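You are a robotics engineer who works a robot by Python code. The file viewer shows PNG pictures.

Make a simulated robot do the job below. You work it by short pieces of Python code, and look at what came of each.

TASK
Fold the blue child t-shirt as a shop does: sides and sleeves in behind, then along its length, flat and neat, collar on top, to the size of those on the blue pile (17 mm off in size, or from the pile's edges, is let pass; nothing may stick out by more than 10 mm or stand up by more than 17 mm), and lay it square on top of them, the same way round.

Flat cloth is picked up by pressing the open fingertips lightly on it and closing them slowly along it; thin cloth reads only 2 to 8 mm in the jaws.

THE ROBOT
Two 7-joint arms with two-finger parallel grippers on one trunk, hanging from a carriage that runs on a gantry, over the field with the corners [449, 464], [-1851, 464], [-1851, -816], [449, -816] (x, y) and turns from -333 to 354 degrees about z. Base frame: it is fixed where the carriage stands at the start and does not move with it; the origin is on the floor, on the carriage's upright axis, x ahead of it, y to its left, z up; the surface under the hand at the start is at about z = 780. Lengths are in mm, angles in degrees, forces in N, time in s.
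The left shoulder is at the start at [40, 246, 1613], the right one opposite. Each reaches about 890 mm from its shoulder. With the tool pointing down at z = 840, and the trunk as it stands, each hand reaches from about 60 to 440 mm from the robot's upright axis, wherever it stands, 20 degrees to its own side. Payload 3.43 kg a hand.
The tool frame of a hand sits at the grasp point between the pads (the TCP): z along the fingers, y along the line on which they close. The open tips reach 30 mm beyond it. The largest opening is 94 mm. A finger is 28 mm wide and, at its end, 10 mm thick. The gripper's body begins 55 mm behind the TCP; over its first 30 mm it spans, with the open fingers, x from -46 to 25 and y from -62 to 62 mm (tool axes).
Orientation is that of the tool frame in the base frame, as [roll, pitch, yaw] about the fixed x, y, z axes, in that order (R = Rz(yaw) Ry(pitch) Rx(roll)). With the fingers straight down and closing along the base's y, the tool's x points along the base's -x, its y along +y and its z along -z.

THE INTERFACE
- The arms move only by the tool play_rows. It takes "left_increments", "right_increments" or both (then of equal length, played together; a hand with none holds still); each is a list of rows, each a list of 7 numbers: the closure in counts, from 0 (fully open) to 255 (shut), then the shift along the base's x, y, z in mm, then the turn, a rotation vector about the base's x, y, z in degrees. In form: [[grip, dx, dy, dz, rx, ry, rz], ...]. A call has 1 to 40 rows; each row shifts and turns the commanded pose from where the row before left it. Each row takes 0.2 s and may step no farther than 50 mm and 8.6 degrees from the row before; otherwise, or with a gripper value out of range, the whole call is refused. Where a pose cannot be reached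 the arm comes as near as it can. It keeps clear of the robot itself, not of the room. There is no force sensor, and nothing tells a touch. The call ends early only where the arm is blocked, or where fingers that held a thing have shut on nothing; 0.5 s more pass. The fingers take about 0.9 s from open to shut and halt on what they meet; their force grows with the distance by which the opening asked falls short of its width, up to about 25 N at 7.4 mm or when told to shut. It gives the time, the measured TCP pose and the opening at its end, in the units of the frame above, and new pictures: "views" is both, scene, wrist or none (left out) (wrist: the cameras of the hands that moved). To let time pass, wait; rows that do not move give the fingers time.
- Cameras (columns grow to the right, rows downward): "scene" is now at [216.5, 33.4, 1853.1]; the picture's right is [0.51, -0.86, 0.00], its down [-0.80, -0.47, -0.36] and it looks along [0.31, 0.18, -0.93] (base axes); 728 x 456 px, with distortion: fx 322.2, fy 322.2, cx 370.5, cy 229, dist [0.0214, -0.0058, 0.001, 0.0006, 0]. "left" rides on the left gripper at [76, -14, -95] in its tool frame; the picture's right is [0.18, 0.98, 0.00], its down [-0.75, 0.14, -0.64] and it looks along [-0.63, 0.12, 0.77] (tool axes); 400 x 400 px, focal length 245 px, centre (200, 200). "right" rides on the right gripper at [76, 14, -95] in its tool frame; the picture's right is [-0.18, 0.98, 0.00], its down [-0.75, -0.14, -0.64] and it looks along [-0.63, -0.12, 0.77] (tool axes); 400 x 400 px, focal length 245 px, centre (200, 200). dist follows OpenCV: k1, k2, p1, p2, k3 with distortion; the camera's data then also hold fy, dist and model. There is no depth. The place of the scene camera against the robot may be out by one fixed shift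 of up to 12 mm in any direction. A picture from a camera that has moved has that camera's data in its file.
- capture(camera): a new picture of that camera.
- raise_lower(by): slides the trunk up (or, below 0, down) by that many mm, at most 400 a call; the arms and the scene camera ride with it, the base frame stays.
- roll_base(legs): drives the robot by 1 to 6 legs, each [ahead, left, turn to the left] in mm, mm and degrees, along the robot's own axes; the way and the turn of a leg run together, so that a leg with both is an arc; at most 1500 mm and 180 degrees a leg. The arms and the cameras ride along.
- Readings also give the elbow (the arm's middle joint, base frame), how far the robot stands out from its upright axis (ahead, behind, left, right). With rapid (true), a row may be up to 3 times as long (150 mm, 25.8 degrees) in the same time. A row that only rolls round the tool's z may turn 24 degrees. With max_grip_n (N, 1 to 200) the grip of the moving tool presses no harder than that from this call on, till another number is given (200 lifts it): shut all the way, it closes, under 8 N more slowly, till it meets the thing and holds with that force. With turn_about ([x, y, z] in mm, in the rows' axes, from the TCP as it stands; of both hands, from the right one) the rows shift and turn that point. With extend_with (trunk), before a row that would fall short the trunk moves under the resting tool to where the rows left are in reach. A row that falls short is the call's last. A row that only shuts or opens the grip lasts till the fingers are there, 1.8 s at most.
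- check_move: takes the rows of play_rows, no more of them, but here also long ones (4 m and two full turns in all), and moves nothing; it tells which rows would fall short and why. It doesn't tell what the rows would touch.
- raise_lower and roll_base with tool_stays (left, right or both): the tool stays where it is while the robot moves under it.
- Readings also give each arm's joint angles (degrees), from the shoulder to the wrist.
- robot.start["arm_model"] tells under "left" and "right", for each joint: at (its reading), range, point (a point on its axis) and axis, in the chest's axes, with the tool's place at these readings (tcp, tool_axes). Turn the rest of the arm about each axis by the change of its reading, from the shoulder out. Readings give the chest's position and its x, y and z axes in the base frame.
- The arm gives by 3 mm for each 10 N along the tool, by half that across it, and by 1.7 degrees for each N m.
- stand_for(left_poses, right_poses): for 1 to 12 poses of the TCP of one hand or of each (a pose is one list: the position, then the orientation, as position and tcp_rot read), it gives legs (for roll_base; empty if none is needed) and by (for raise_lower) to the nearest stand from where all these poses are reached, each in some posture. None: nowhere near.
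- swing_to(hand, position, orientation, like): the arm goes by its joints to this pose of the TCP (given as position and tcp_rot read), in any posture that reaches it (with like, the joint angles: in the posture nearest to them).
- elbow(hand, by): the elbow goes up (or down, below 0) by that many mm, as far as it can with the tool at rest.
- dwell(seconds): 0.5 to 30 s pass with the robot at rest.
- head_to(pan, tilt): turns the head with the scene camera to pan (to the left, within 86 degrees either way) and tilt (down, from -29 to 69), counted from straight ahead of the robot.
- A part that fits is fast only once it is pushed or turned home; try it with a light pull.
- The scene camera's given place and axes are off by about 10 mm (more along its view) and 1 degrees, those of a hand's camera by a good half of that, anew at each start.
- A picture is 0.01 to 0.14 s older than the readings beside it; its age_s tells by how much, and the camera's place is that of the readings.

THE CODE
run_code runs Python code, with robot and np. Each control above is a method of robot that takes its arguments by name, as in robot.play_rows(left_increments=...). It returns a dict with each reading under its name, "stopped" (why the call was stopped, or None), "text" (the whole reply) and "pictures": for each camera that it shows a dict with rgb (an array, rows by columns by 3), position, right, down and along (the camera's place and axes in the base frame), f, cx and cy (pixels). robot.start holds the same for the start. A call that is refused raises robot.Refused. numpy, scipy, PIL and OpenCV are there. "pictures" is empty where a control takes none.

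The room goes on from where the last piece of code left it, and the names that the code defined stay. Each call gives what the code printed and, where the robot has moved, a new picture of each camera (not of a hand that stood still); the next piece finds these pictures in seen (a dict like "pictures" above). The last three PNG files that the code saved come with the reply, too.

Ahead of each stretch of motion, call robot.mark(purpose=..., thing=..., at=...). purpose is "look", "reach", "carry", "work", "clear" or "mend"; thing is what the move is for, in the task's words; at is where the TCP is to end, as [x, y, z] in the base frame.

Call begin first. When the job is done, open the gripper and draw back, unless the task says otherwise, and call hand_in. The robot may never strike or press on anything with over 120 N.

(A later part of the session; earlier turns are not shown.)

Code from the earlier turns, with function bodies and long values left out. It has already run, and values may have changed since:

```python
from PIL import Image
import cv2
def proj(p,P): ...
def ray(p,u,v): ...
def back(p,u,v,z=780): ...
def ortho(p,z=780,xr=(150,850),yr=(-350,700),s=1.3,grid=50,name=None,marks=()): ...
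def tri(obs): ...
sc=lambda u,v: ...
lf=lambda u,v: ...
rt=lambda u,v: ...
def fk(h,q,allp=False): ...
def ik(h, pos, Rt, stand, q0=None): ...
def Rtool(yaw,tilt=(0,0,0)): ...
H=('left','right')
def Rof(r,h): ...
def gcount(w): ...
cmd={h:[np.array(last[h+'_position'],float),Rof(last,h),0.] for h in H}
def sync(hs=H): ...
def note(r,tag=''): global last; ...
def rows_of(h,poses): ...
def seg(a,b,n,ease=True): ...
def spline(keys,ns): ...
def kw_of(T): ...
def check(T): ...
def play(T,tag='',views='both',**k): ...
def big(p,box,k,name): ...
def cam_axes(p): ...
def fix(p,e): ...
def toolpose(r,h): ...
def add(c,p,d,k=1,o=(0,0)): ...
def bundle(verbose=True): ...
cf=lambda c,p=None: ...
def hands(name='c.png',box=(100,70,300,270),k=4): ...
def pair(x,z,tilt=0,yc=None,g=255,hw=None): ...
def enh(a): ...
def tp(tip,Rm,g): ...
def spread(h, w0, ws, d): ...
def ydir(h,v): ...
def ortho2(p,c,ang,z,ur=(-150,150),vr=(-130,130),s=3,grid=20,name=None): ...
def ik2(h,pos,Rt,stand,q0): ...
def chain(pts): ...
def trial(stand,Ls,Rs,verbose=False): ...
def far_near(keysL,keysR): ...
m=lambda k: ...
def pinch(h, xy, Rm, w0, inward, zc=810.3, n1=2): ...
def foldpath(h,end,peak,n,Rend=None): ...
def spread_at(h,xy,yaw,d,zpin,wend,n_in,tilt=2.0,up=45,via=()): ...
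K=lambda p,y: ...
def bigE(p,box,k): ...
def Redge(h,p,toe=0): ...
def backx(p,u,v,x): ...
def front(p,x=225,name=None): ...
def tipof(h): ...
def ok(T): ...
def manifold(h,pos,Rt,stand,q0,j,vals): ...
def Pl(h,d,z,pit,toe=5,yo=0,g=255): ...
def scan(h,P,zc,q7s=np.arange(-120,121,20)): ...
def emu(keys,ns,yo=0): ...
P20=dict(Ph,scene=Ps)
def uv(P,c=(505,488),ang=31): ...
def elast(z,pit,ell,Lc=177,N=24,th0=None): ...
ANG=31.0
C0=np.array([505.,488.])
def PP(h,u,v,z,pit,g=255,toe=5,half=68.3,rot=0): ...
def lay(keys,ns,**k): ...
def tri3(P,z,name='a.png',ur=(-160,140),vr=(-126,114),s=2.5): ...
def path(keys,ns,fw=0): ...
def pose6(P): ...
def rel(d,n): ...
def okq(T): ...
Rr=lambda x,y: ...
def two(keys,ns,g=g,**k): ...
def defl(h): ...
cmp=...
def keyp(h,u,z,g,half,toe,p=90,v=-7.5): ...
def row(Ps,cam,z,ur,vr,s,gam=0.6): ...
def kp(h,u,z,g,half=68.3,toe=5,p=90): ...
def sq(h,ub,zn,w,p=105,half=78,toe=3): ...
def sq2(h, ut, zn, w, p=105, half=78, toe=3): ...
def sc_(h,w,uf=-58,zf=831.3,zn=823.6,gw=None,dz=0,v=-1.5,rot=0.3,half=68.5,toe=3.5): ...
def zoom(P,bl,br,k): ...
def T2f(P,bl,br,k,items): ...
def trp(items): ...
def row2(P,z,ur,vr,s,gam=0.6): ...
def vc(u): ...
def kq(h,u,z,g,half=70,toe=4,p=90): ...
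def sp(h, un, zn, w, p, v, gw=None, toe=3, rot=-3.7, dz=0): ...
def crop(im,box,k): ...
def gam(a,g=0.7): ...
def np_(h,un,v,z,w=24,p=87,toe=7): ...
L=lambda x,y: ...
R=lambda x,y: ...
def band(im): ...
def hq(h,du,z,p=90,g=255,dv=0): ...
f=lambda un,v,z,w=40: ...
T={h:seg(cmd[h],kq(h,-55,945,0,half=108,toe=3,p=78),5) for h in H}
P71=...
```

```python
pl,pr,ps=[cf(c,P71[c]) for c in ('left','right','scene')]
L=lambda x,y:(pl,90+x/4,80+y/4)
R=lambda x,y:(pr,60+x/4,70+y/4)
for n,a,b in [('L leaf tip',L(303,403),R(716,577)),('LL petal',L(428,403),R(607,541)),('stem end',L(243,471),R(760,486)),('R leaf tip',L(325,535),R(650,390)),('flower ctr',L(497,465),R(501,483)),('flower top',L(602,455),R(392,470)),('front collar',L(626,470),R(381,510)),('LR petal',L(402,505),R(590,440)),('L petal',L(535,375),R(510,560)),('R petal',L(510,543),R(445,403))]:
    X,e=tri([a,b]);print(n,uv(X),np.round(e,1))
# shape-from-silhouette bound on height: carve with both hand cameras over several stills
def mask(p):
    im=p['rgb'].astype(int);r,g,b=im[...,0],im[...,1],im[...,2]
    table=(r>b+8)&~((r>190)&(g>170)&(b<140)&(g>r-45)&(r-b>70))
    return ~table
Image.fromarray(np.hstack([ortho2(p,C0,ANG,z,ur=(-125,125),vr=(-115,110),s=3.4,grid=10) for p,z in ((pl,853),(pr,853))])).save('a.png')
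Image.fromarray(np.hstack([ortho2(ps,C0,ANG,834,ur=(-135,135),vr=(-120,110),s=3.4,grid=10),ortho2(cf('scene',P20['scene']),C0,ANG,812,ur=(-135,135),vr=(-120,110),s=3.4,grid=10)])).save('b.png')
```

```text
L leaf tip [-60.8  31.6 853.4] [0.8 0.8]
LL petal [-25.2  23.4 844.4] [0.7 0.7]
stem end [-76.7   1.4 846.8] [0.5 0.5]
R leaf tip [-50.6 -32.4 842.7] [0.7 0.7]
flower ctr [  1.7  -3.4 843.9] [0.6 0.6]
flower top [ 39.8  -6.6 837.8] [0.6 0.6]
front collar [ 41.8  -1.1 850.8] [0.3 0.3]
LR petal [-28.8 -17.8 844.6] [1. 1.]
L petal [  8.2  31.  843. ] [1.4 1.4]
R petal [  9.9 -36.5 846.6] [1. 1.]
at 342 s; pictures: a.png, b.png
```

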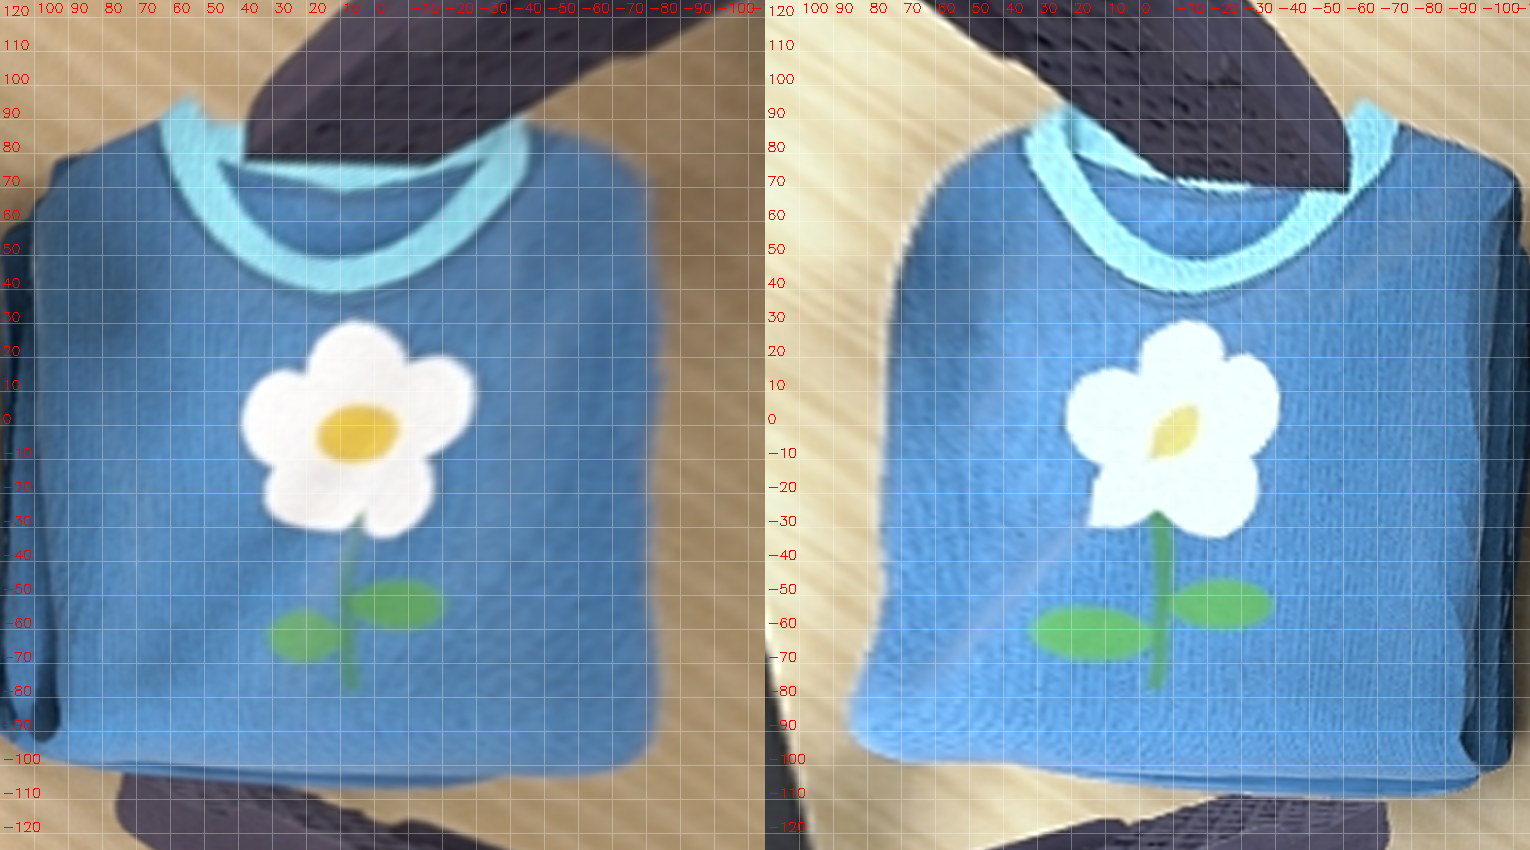

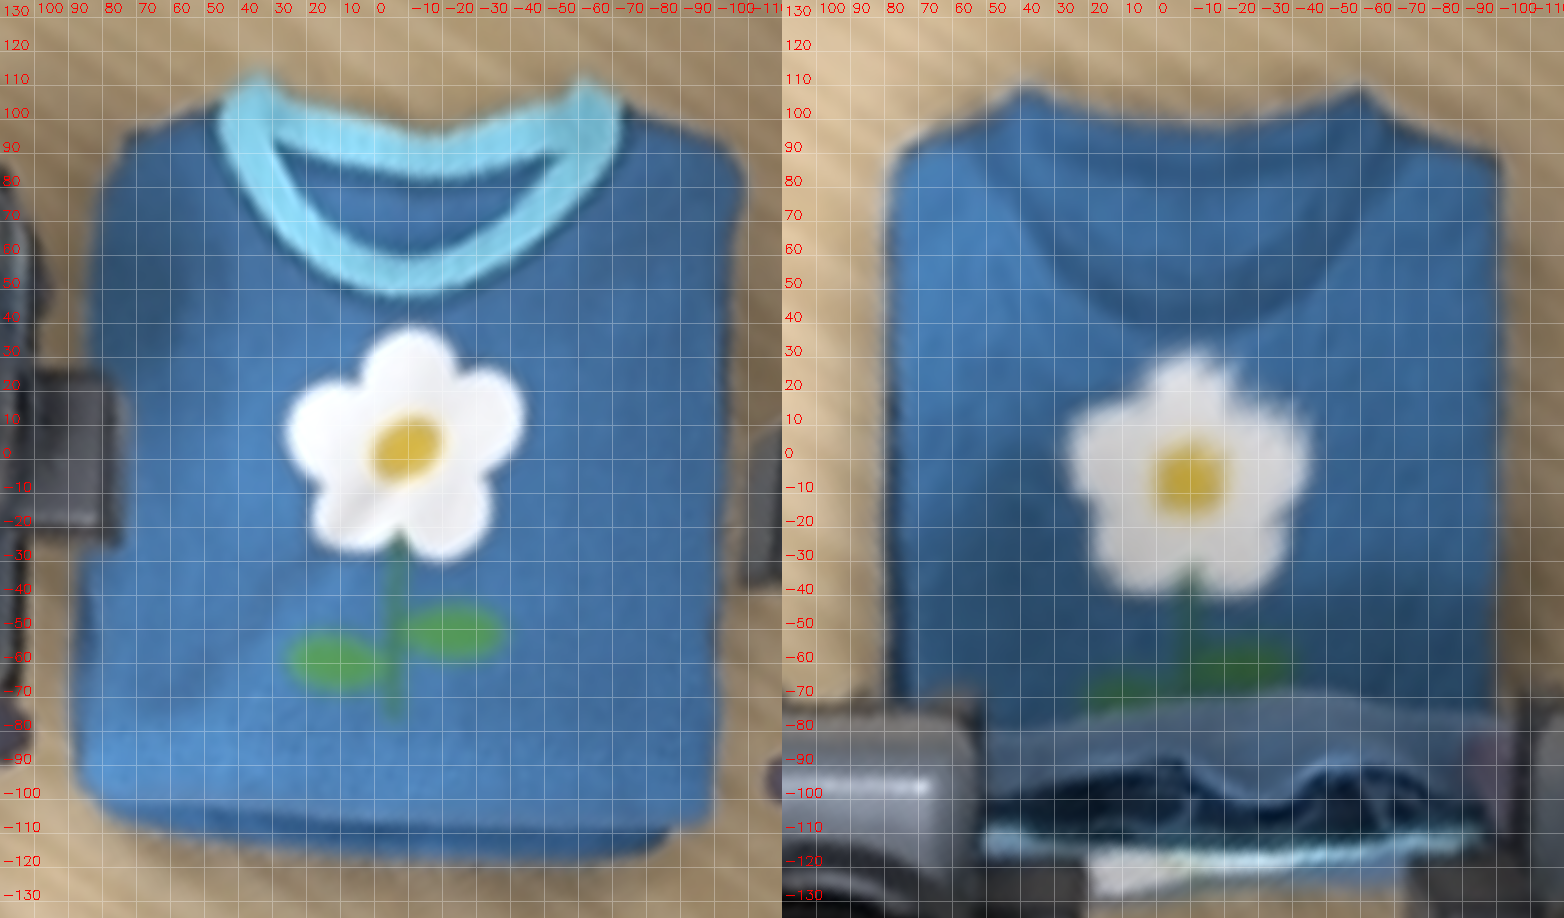

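```python
h='left'
f=lambda un,v,z,w=40:np_(h,un,v,z,w=w,toe=2.5)
T={h:spline([cmd[h],f(55,78,895,65),f(86,67,856),f(88,66,838),f(88,66,830.2),f(96.5,67,830.0),f(97.5,67,846),f(60,85,890,55)],[4,3,2,2,5,2,4])}
robot.mark(purpose='mend',thing='blue child t-shirt',at=[float(x) for x in f(96.5,67,830.0)[0]])
if ok(T):
    r=play(T,'left shoulder');P72=dict(r['pictures']);P72['right']=robot.capture(camera='right')['pictures']['right']
    Image.fromarray(np.hstack([crop(P['right']['rgb'],(70,80,300,260),4) for P in (P71,P72)])).save('a.png')
    cmp(P71,P72,835,'b.png')
    tri3(P72,840,'c.png',ur=(-140,140))
```

```text
every row is in reach
Traceback (most recent call last):
  File "code175", line 6, in <module>
    r=play(T,'left shoulder');P72=dict(r['pictures']);P72['right']=robot.capture(camera='right')['pictures']['right']
  File "code4", line 42, in play
    r=robot.play_rows(views=views,**kw_of(T),**k)
Refused: row 1 steps farther than a row can; nothing moved
at 342 s; pictures: scene
```

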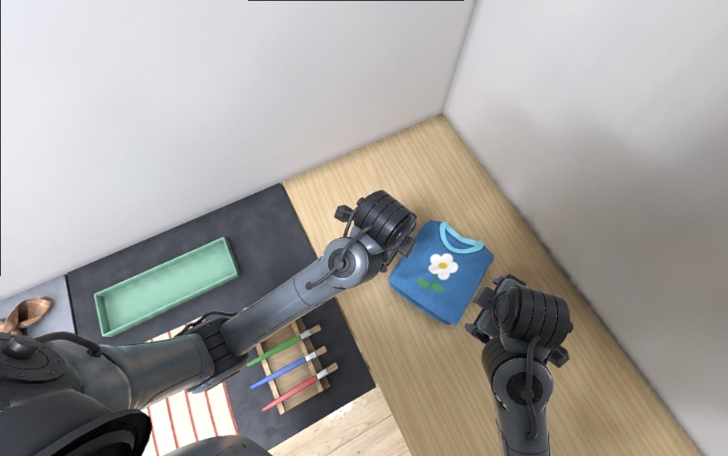

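```python
T={h:spline([cmd[h],f(55,78,895,65),f(86,67,856),f(88,66,838),f(88,66,830.2),f(96.5,67,830.0),f(97.5,67,846),f(60,85,890,55)],[6,3,2,2,5,2,4])}
robot.mark(purpose='mend',thing='blue child t-shirt',at=[float(x) for x in f(96.5,67,830.0)[0]])
if ok(T):
    r=play(T,'left shoulder');P72=dict(r['pictures']);P72['right']=robot.capture(camera='right')['pictures']['right']
    Image.fromarray(np.hstack([crop(P['right']['rgb'],(70,80,300,260),4) for P in (P71,P72)])).save('a.png')
    cmp(P71,P72,835,'b.png')
    tri3(P72,840,'c.png',ur=(-140,140))
```

```text
every row is in reach
left shoulder t 347.5 stopped None base [100.7, 235.7, 31.8] chest [99.5, 237.6, 1360.9]
   left [533.3, 604.7, 920.5] [177.2, 2.4, 117.1] w 54.7 q [24.8, -7.8, -16.6, 75.4, 12.0, -98.3, -88.0] cmd [534.2 606.3 921.4]
   right [500.8, 360.1, 973.9] [-168.2, 2.9, -62.0] w 93.9 q [3.4, 10.7, -33.3, 119.3, 21.4, -106.1, -71.9] cmd [501.8 360.8 974.3]
at 347 s; pictures: scene, left, a.png, b.png, c.png
```

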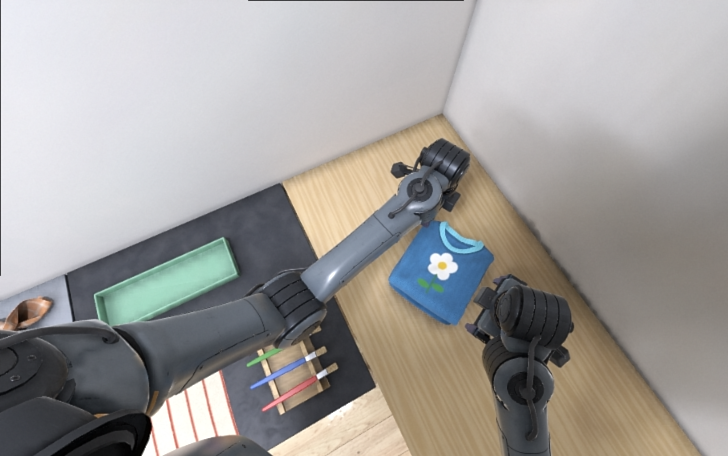

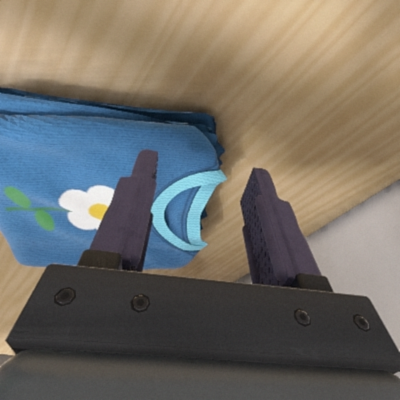

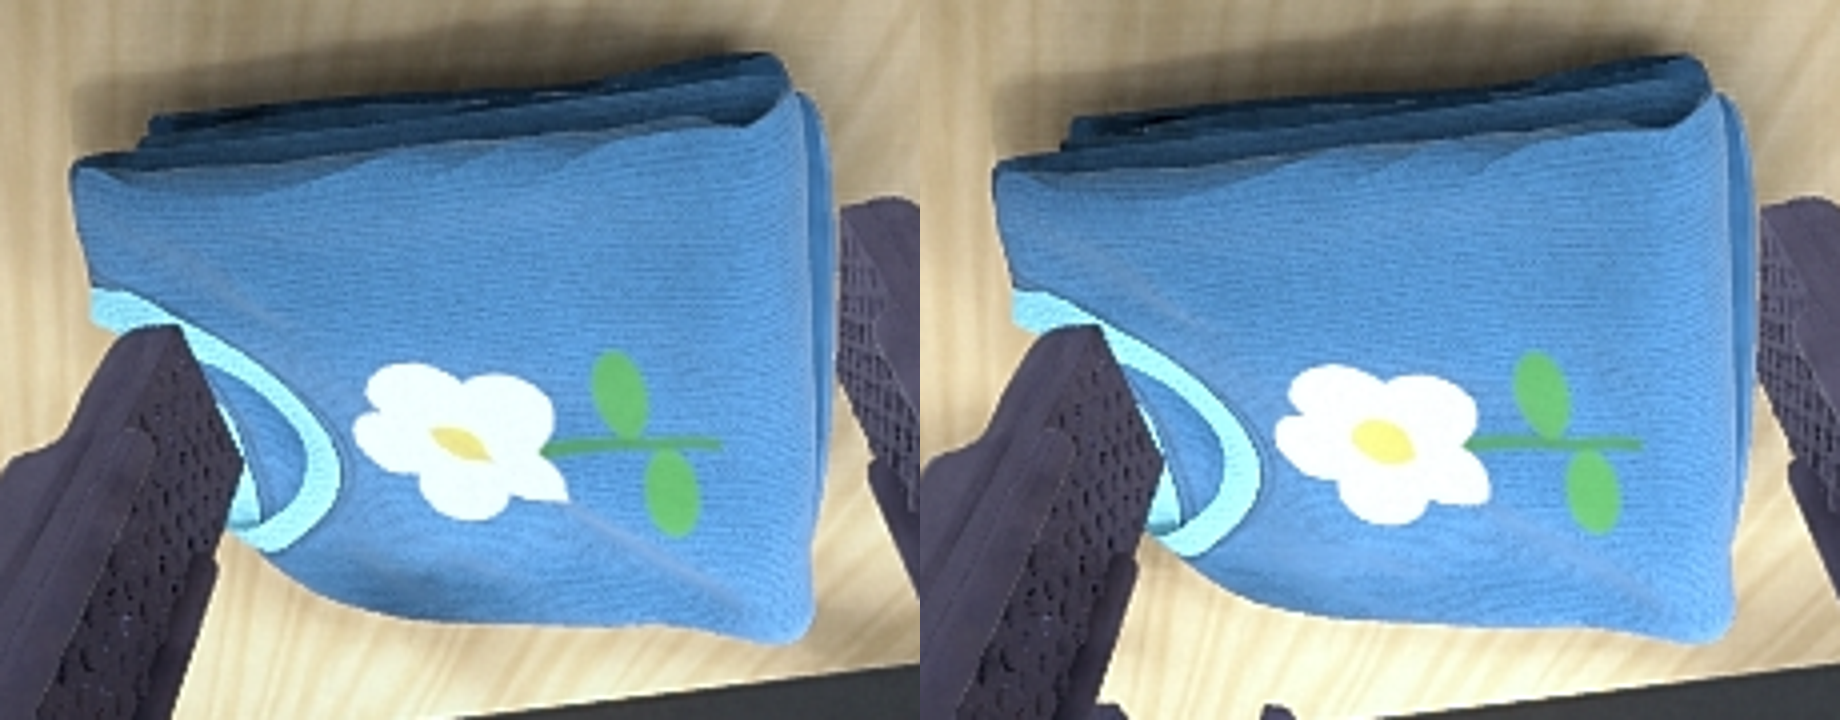

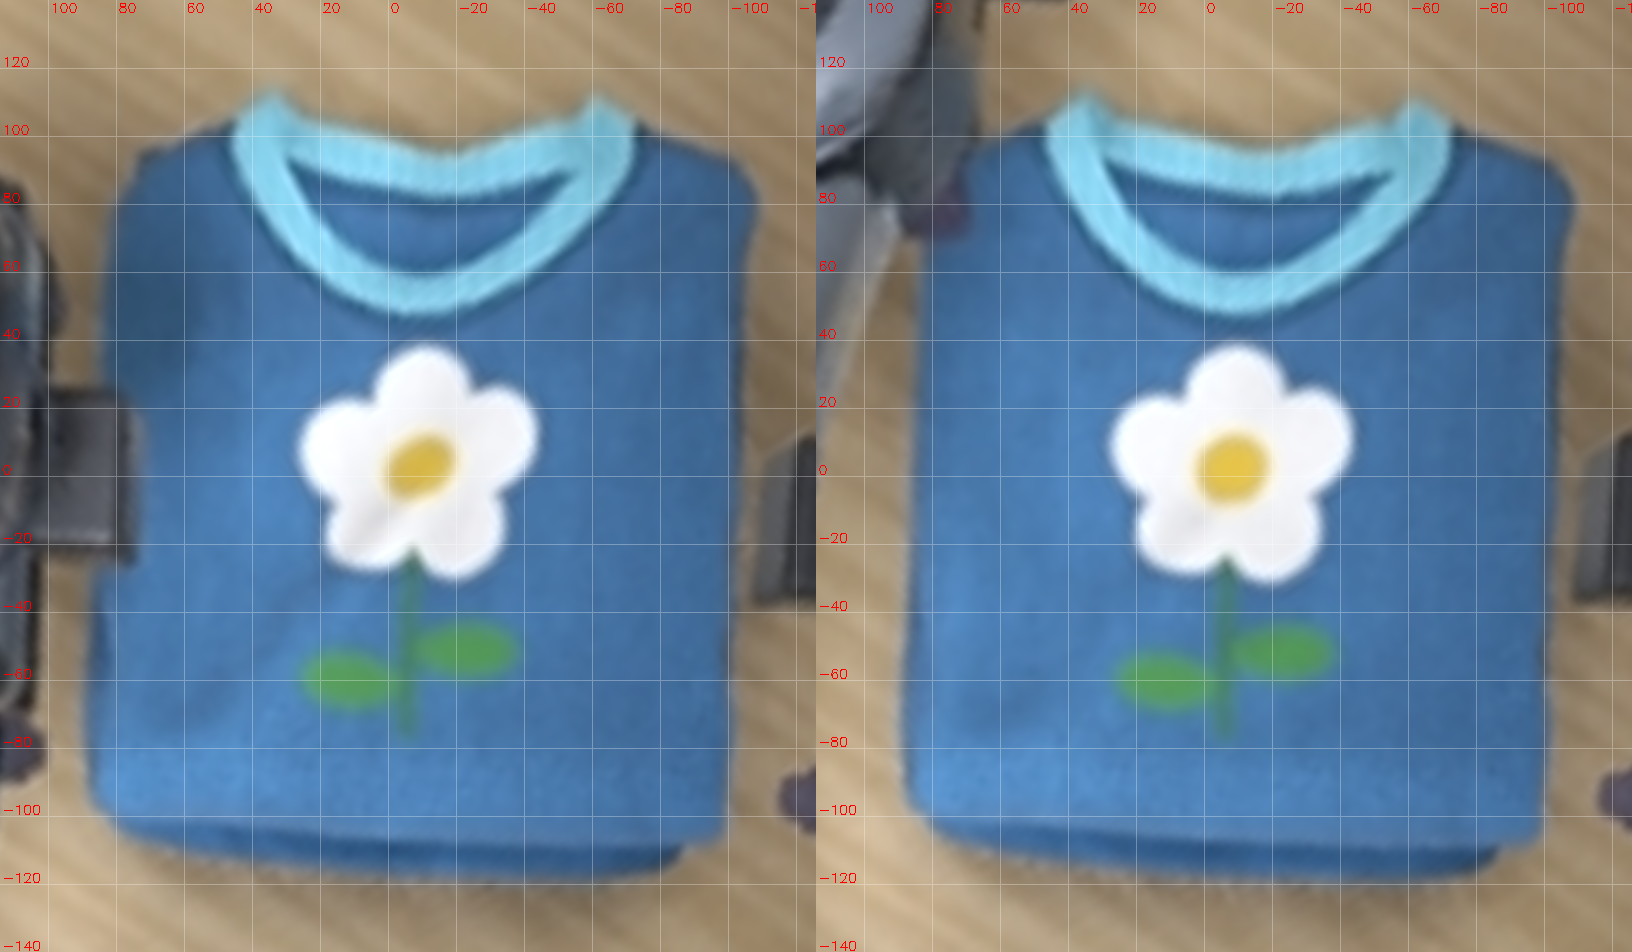

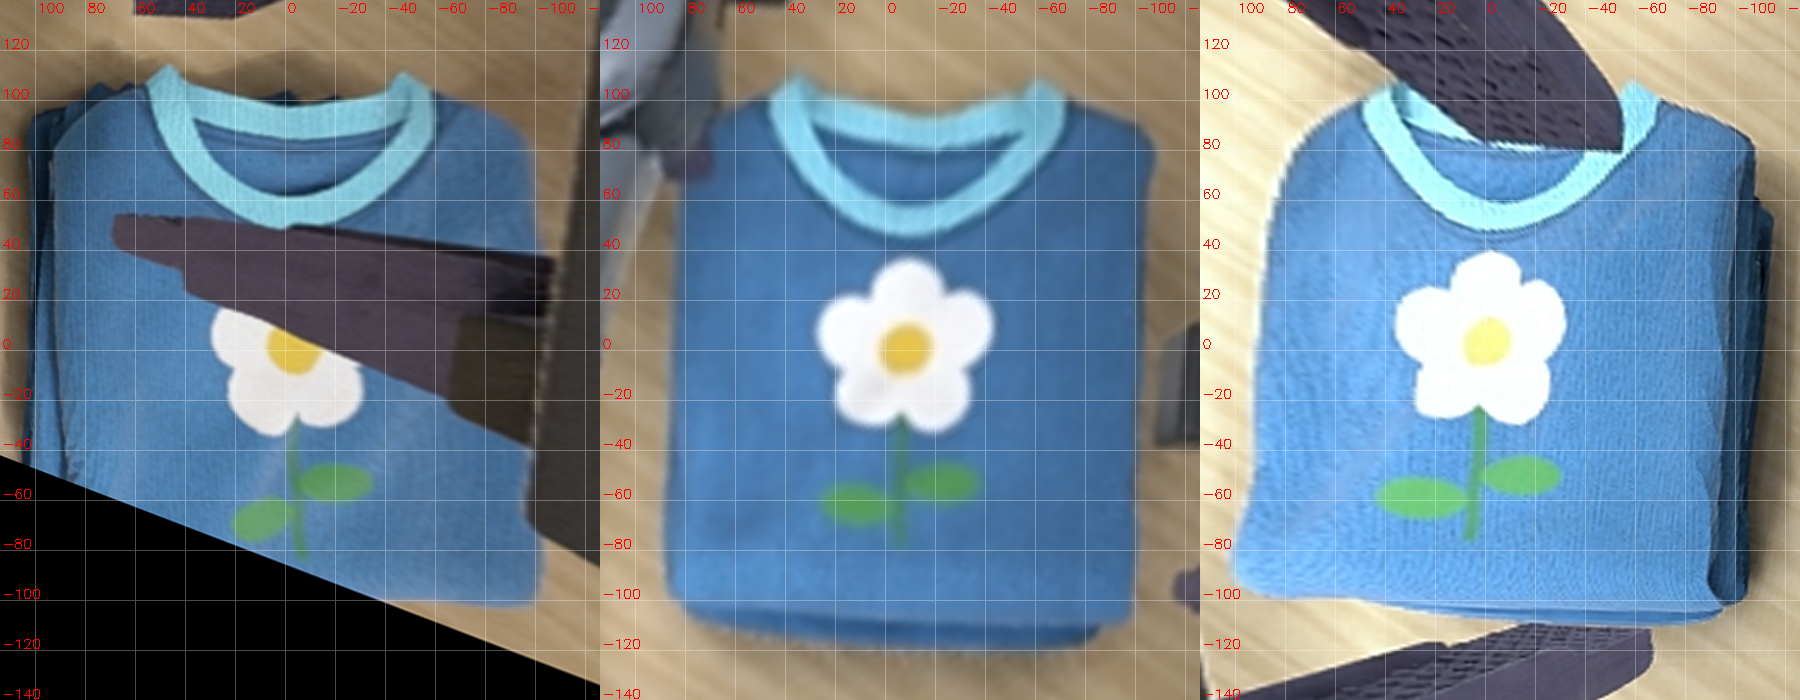

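```python
h='left'
def pt(z,w,gw=None,uf=-49,v=58): return PP(h,uf-w/2,v,z,90,g=gcount(w if gw is None else gw),half=0,toe=1.5,rot=-3)
rows=spline([cmd[h],PP(h,-10,68,885,89,g=gcount(34),half=0,toe=2,rot=-3),pt(862,28),pt(838,28),pt(830.5,28)],[4,3,2,2])
rows+=[pt(830.3,28,31),pt(830.3,30,33),pt(830.3,33),pt(830.3,33)]
n1=len(rows)
rows2=spline([rows[-1],pt(850,33),kq(h,-60,900,gcount(65),half=85,toe=3,p=85),kq(h,-55,945,0,half=108,toe=3,p=78)],[2,3,3])
T={h:rows+rows2}
robot.mark(purpose='work',thing='blue child t-shirt',at=[float(x) for x in rows[-1][0]])
if ok(T):
    r=play({h:rows},'pat',views='none');print(uv(tipof(h)),defl(h))
    robot.mark(purpose='clear',thing='blue child t-shirt',at=[float(x) for x in rows2[-1][0]])
    r=play({h:rows2},'clear');P73=dict(r['pictures']);P73['right']=robot.capture(camera='right')['pictures']['right']
    Image.fromarray(np.hstack([crop(P73['left']['rgb'],(100,90,330,270),4),crop(P73['right']['rgb'],(70,80,300,260),4)])).save('a.png')
    cmp(P72,P73,835,'b.png')
    tri3(P73,845,'c.png',ur=(-140,140))
```

```text
every row is in reach
pat t 350.6 stopped None base [100.7, 235.7, 31.8] chest [99.7, 237.8, 1361.3]
   left [418.8, 504.4, 862.2] [180.0, 1.3, 118.1] w 32.8 q [4.3, -0.5, -31.0, 95.1, 19.4, -99.0, -81.6] cmd [418.6 504.7 860.3]
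   right [500.9, 360.5, 973.9] [-168.1, 2.9, -62.0] w 93.9 q [3.4, 10.7, -33.4, 119.3, 21.4, -106.0, -71.8] cmd [501.8 360.8 974.3]
[-65.5  57.8 832.2] 1.9102802507334218
clear t 352.7 stopped None base [100.7, 235.7, 31.8] chest [99.2, 237.6, 1361.2]
   left [399.6, 554.5, 973.4] [168.4, 2.8, 116.7] w 94.1 q [3.2, 7.0, -28.2, 117.1, 20.5, -105.7, -85.0] cmd [401.3 555.5 974.3]
   right [500.2, 360.4, 973.8] [-168.2, 2.9, -62.0] w 93.9 q [3.4, 10.7, -33.3, 119.3, 21.4, -106.1, -71.8] cmd [501.8 360.8 974.3]
at 353 s; pictures: scene, left, a.png, b.png, c.png
```

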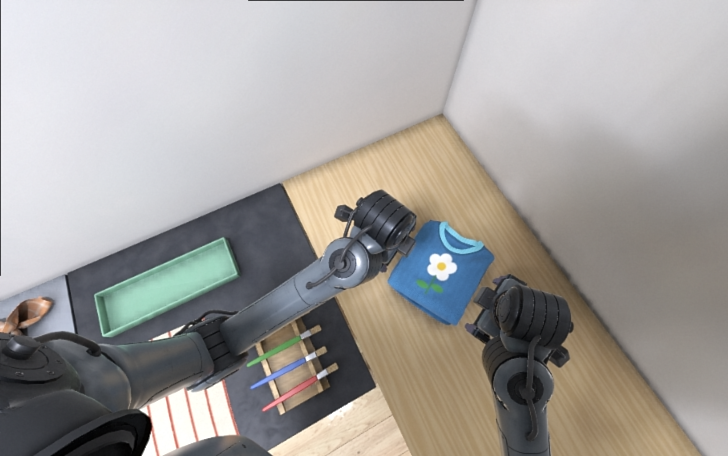

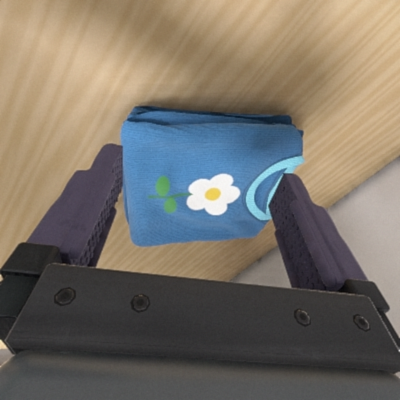

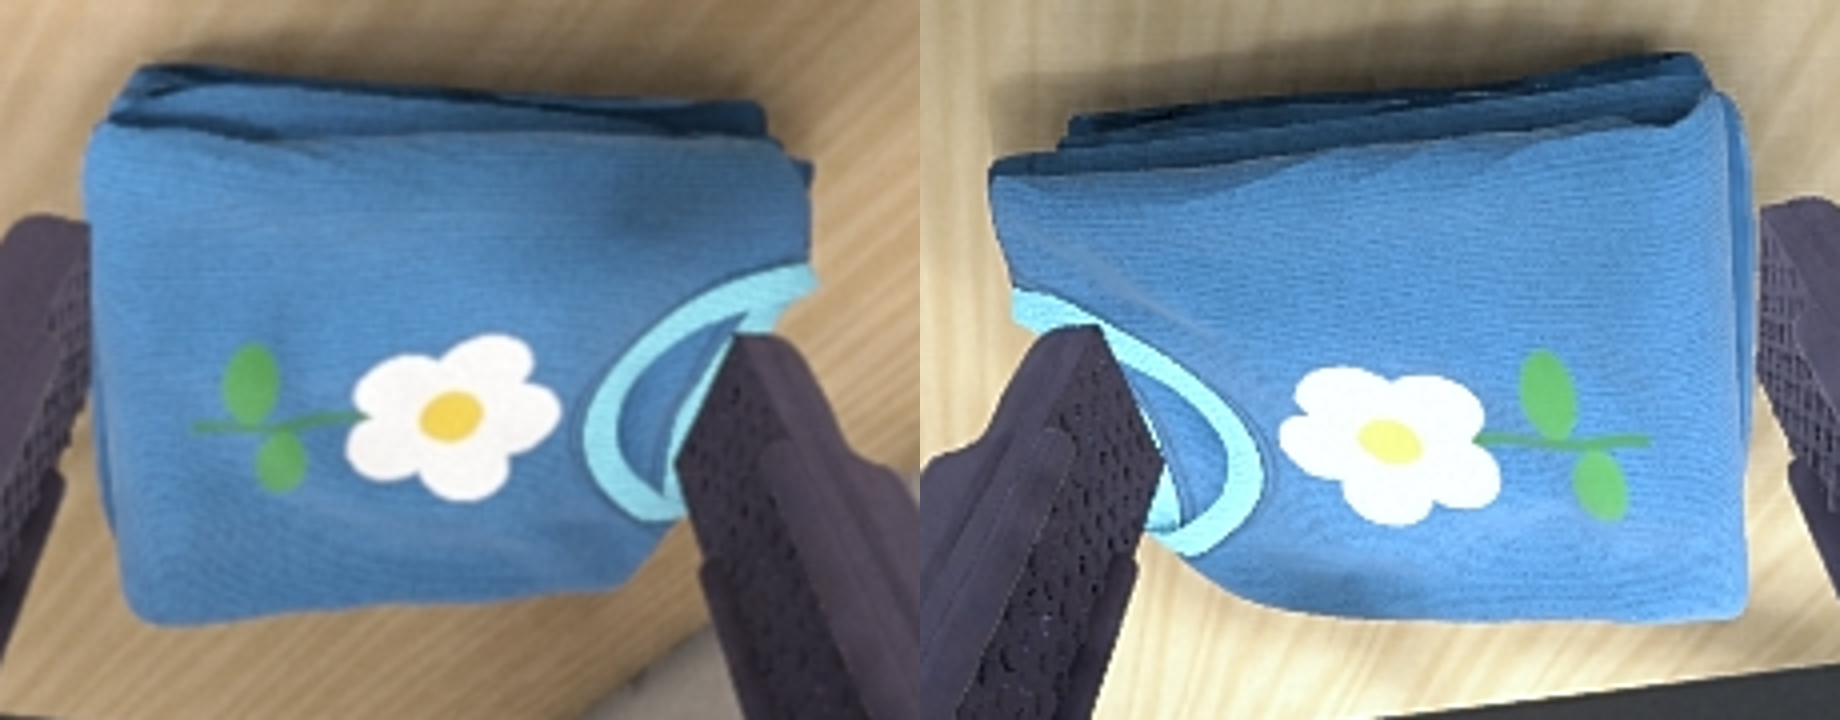

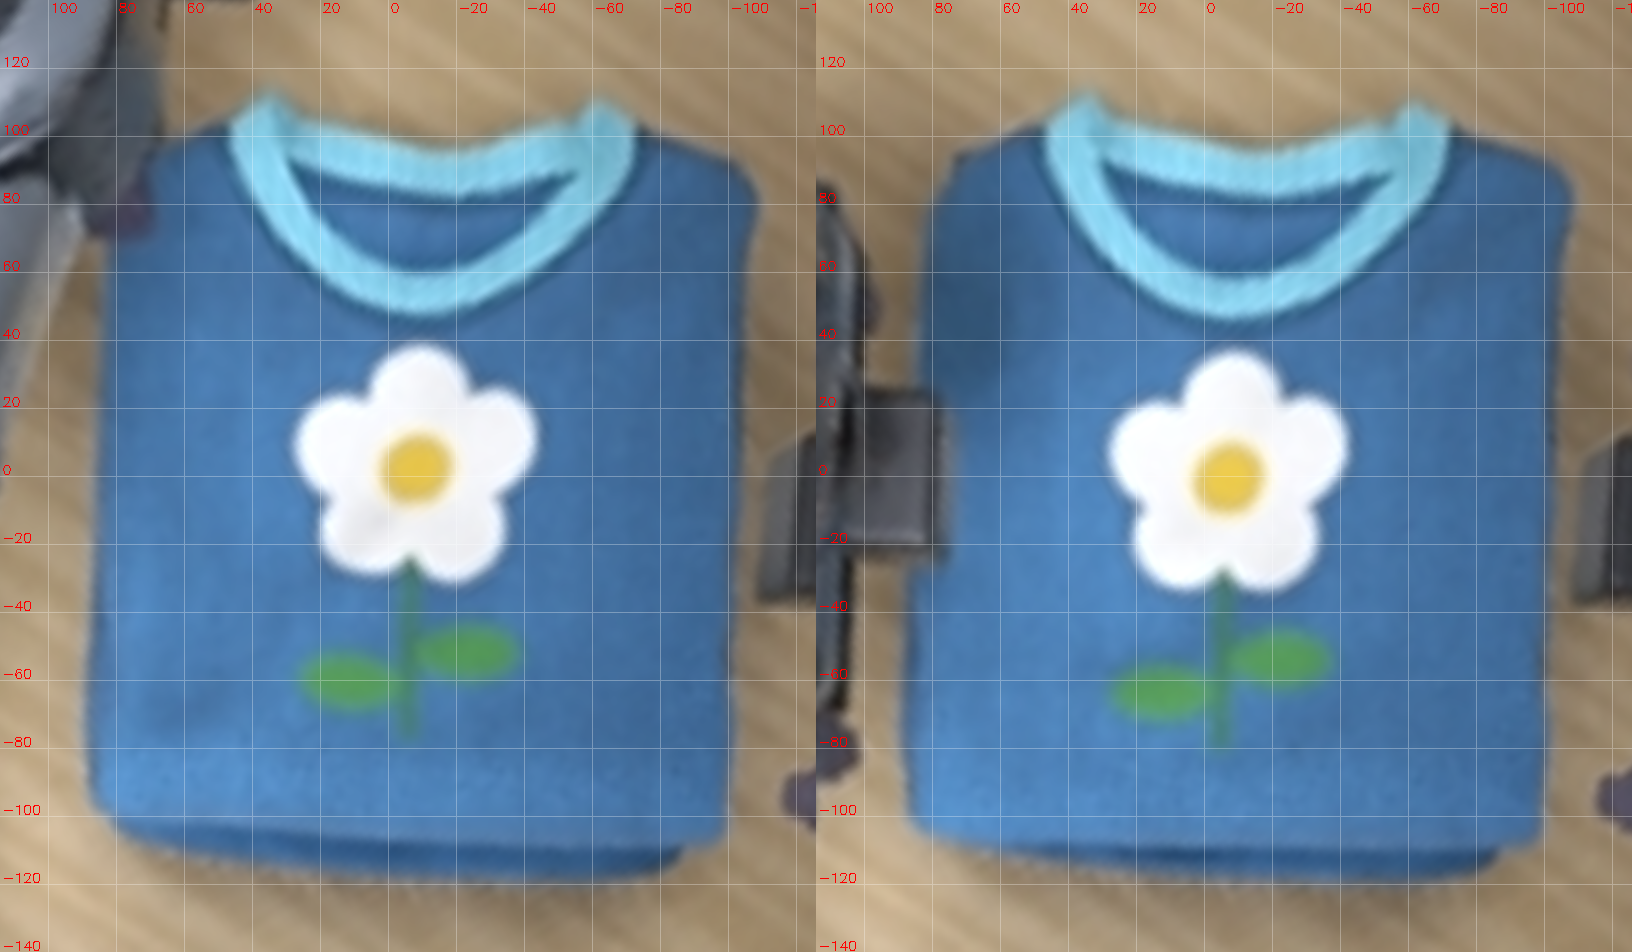

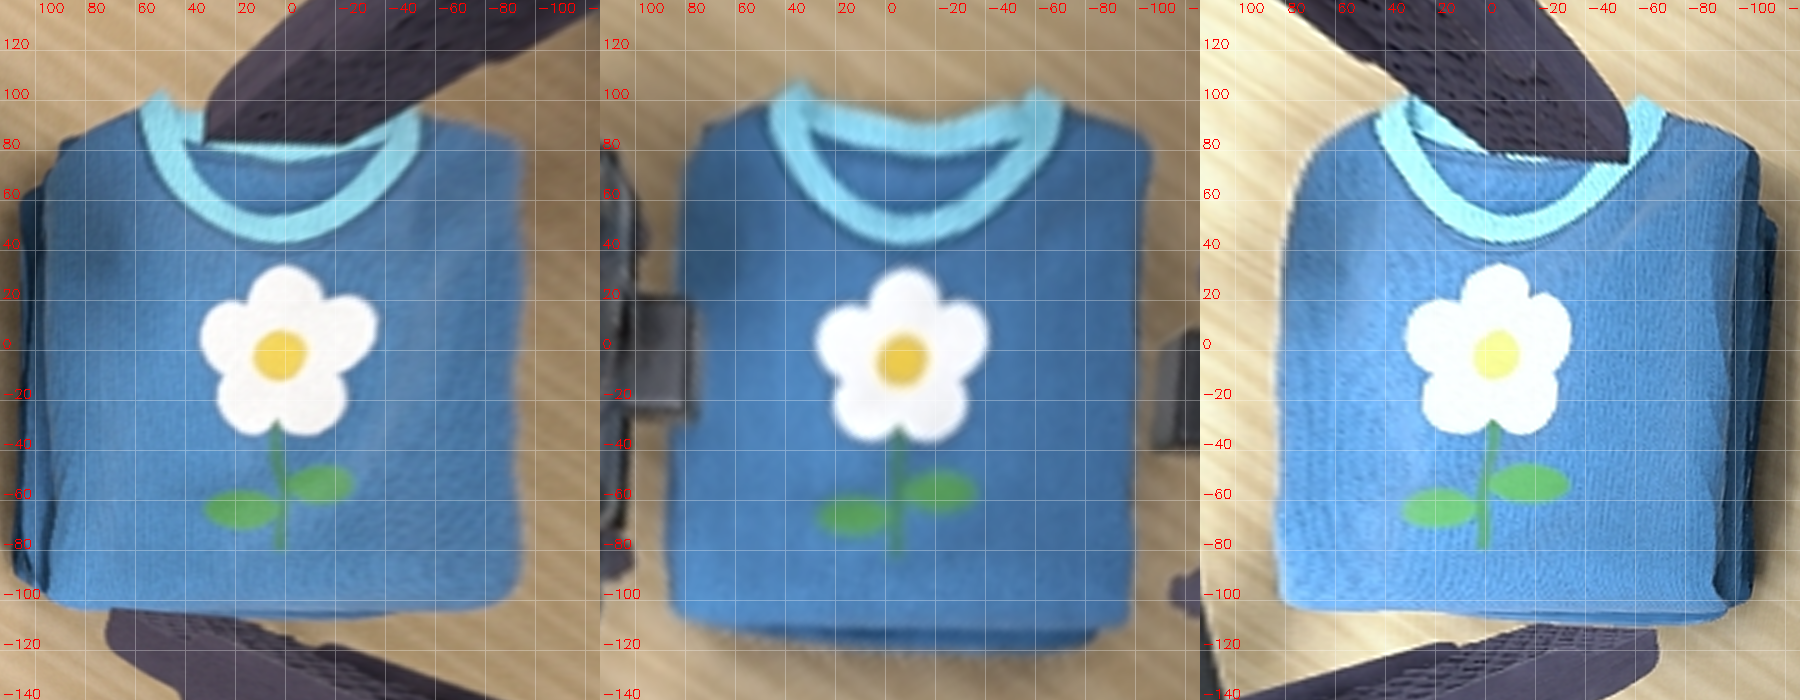

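```python
robot.mark(purpose='clear',thing='blue child t-shirt',at=[float(cmd['left'][0][0]),float(cmd['left'][0][1]),float(cmd['left'][0][2]+100)])
r=robot.raise_lower(by=100);note(r,'up')
Pf={c:robot.capture(camera=c)['pictures'][c] for c in ('scene','left','right')}
pl,pr=cf('left',P73['left']),cf('right',P73['right'])
L=lambda x,y:(pl,100+x/4,90+y/4)
R=lambda x,y:(pr,70+(x-920)/4,80+y/4)
for n,a,b in [('L leaf tip',L(255,345),R(1607,521)),('stem end',L(192,429),R(1650,440)),('R leaf tip',L(278,493),R(1540,350)),('flower ctr',L(451,416),R(1389,441)),('front collar',L(583,432),R(1264,470))]:
    X,e=tri([a,b]);print(n,uv(X),np.round(e,1))
tri3(Pf,836,'a.png',ur=(-140,140))
Image.fromarray(cv2.resize(Pf['scene']['rgb'],None,fx=2,fy=2,interpolation=cv2.INTER_CUBIC)).save('b.png')
Image.fromarray(np.hstack([cv2.resize(Pf[c]['rgb'],None,fx=2,fy=2,interpolation=cv2.INTER_CUBIC) for c in H])).save('c.png')
```

```text
up t 354.4 stopped None base [100.7, 235.7, 31.8] chest [99.5, 237.6, 1461.2]
   left [400.2, 554.4, 1073.4] [168.4, 2.8, 116.8] w 94.1 q [3.3, 7.1, -28.4, 117.0, 21.0, -105.8, -85.2] cmd [401.3 555.5 974.3]
   right [500.7, 360.5, 1073.2] [-168.2, 2.9, -62.0] w 93.9 q [3.3, 10.6, -33.2, 119.1, 21.2, -105.9, -71.8] cmd [501.8 360.8 974.3]
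L leaf tip [-63.2  32.6 845.6] [0.1 0.1]
stem end [-79.9   1.1 844.5] [0.4 0.4]
R leaf tip [-53.3 -31.4 841.5] [0.3 0.3]
flower ctr [-1.000e-01 -1.500e+00  8.406e+02] [0.5 0.5]
front collar [ 40.5  -1.1 850.6] [0.1 0.1]
at 354 s; pictures: scene, right, left, a.png, b.png, c.png
```

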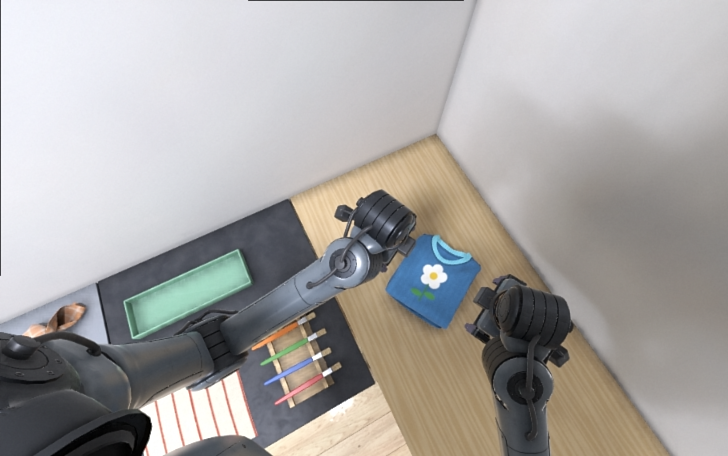

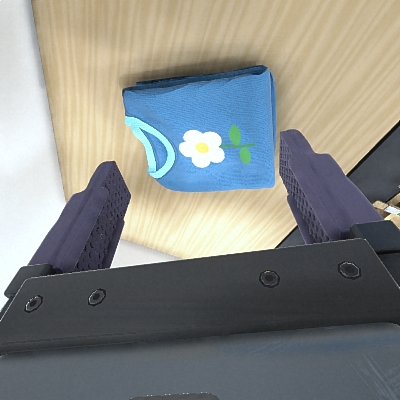

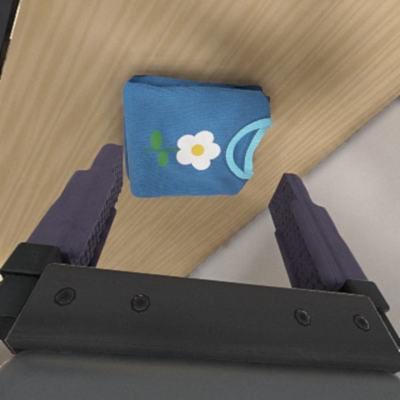

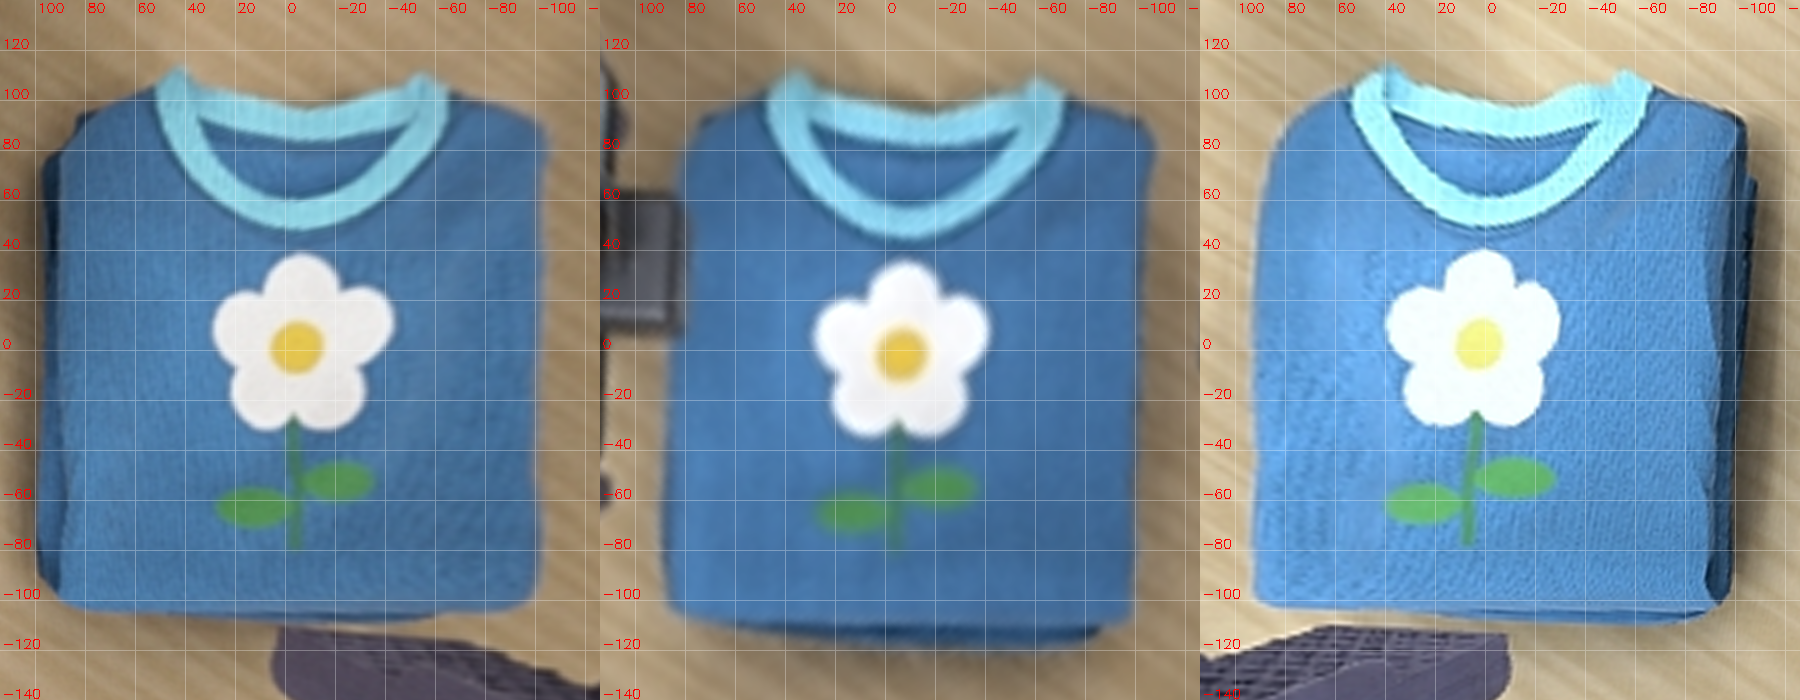

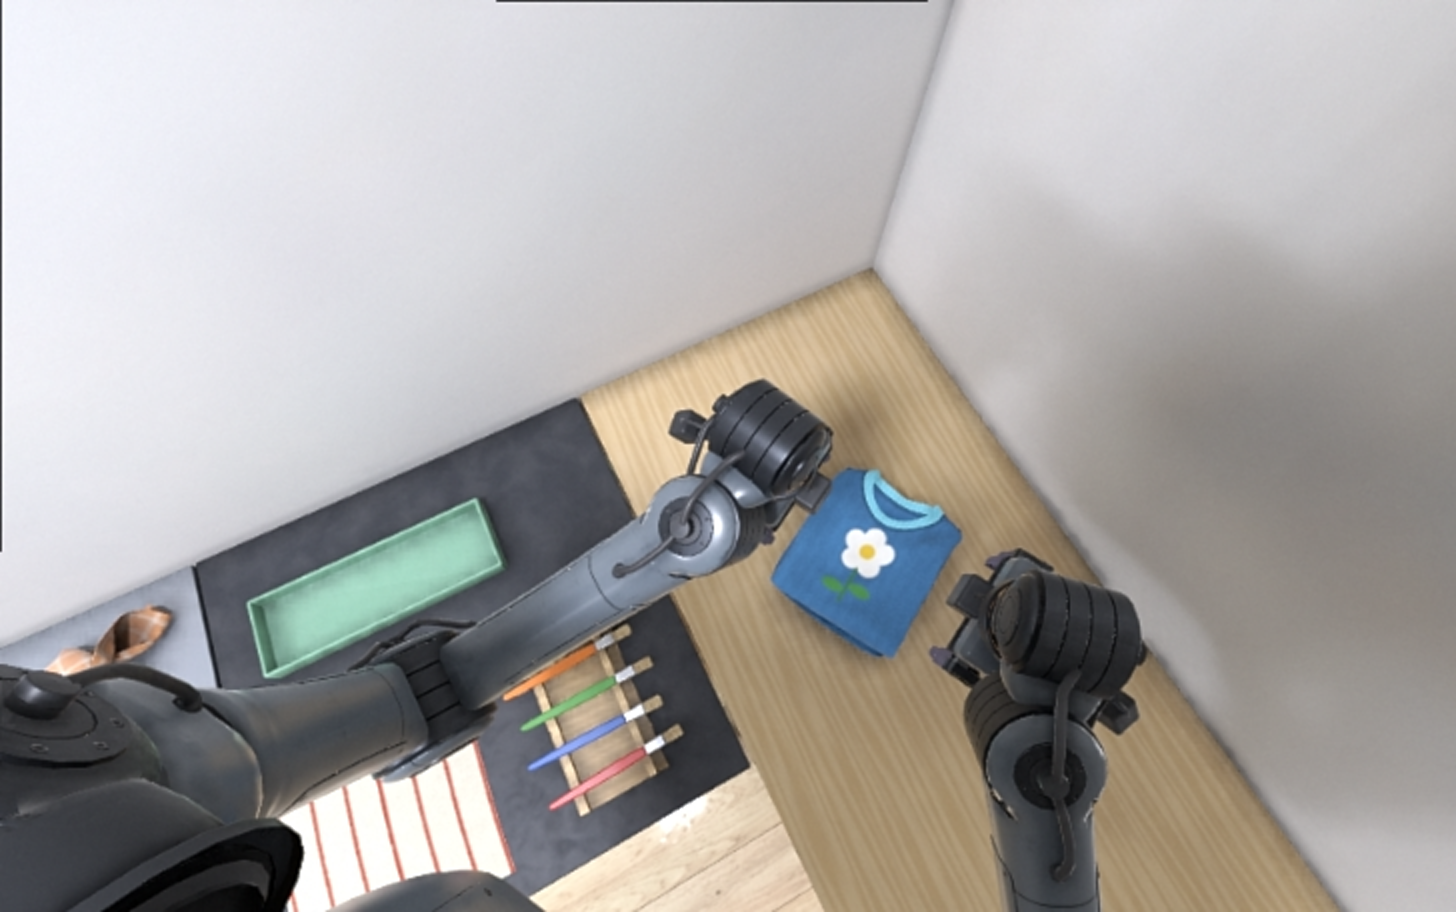

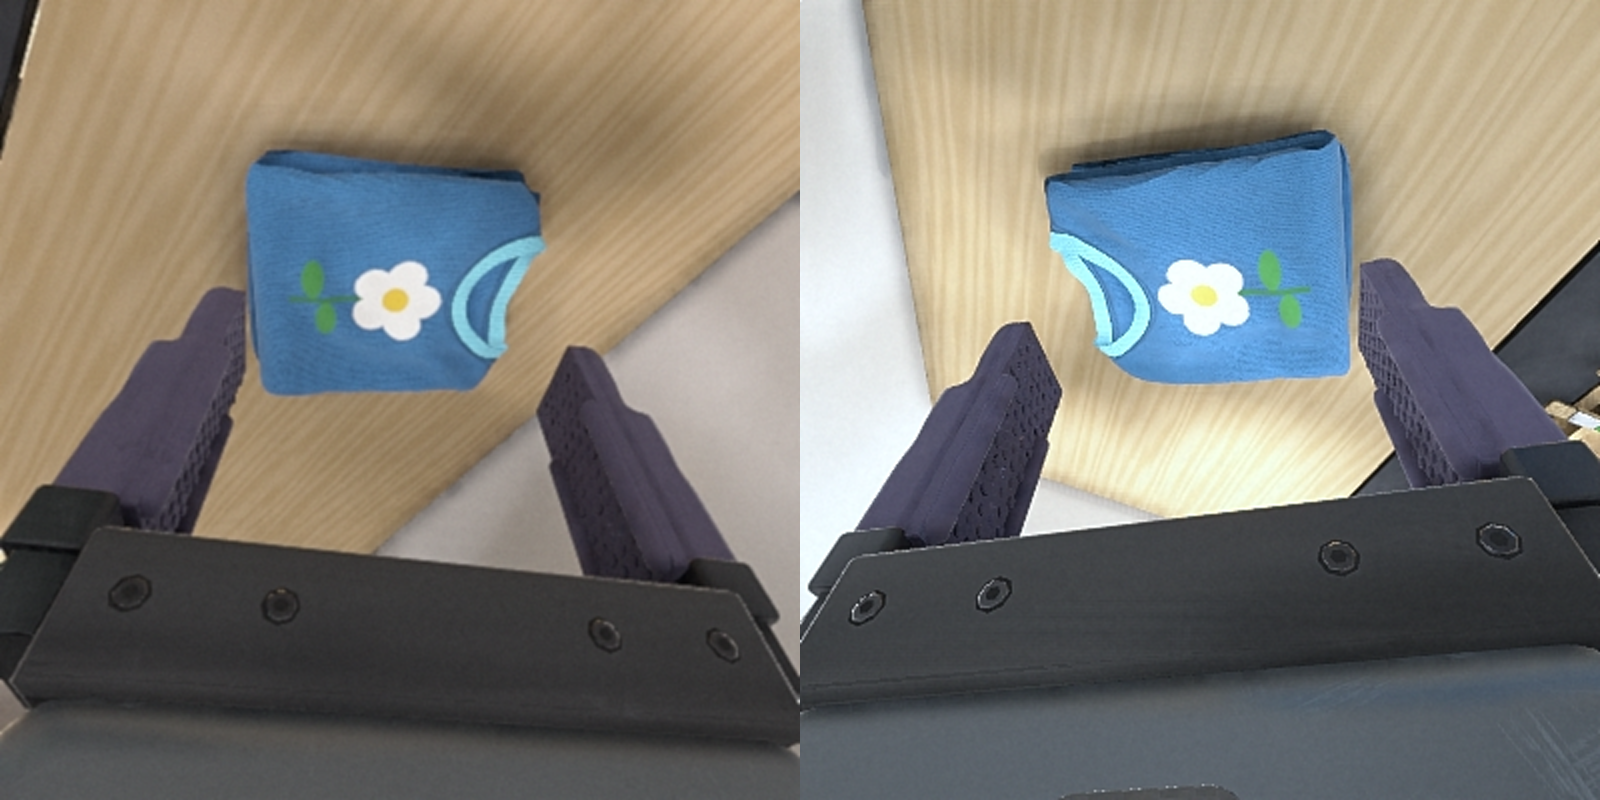

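Request:
hand_in()

```text
Handed in.
```

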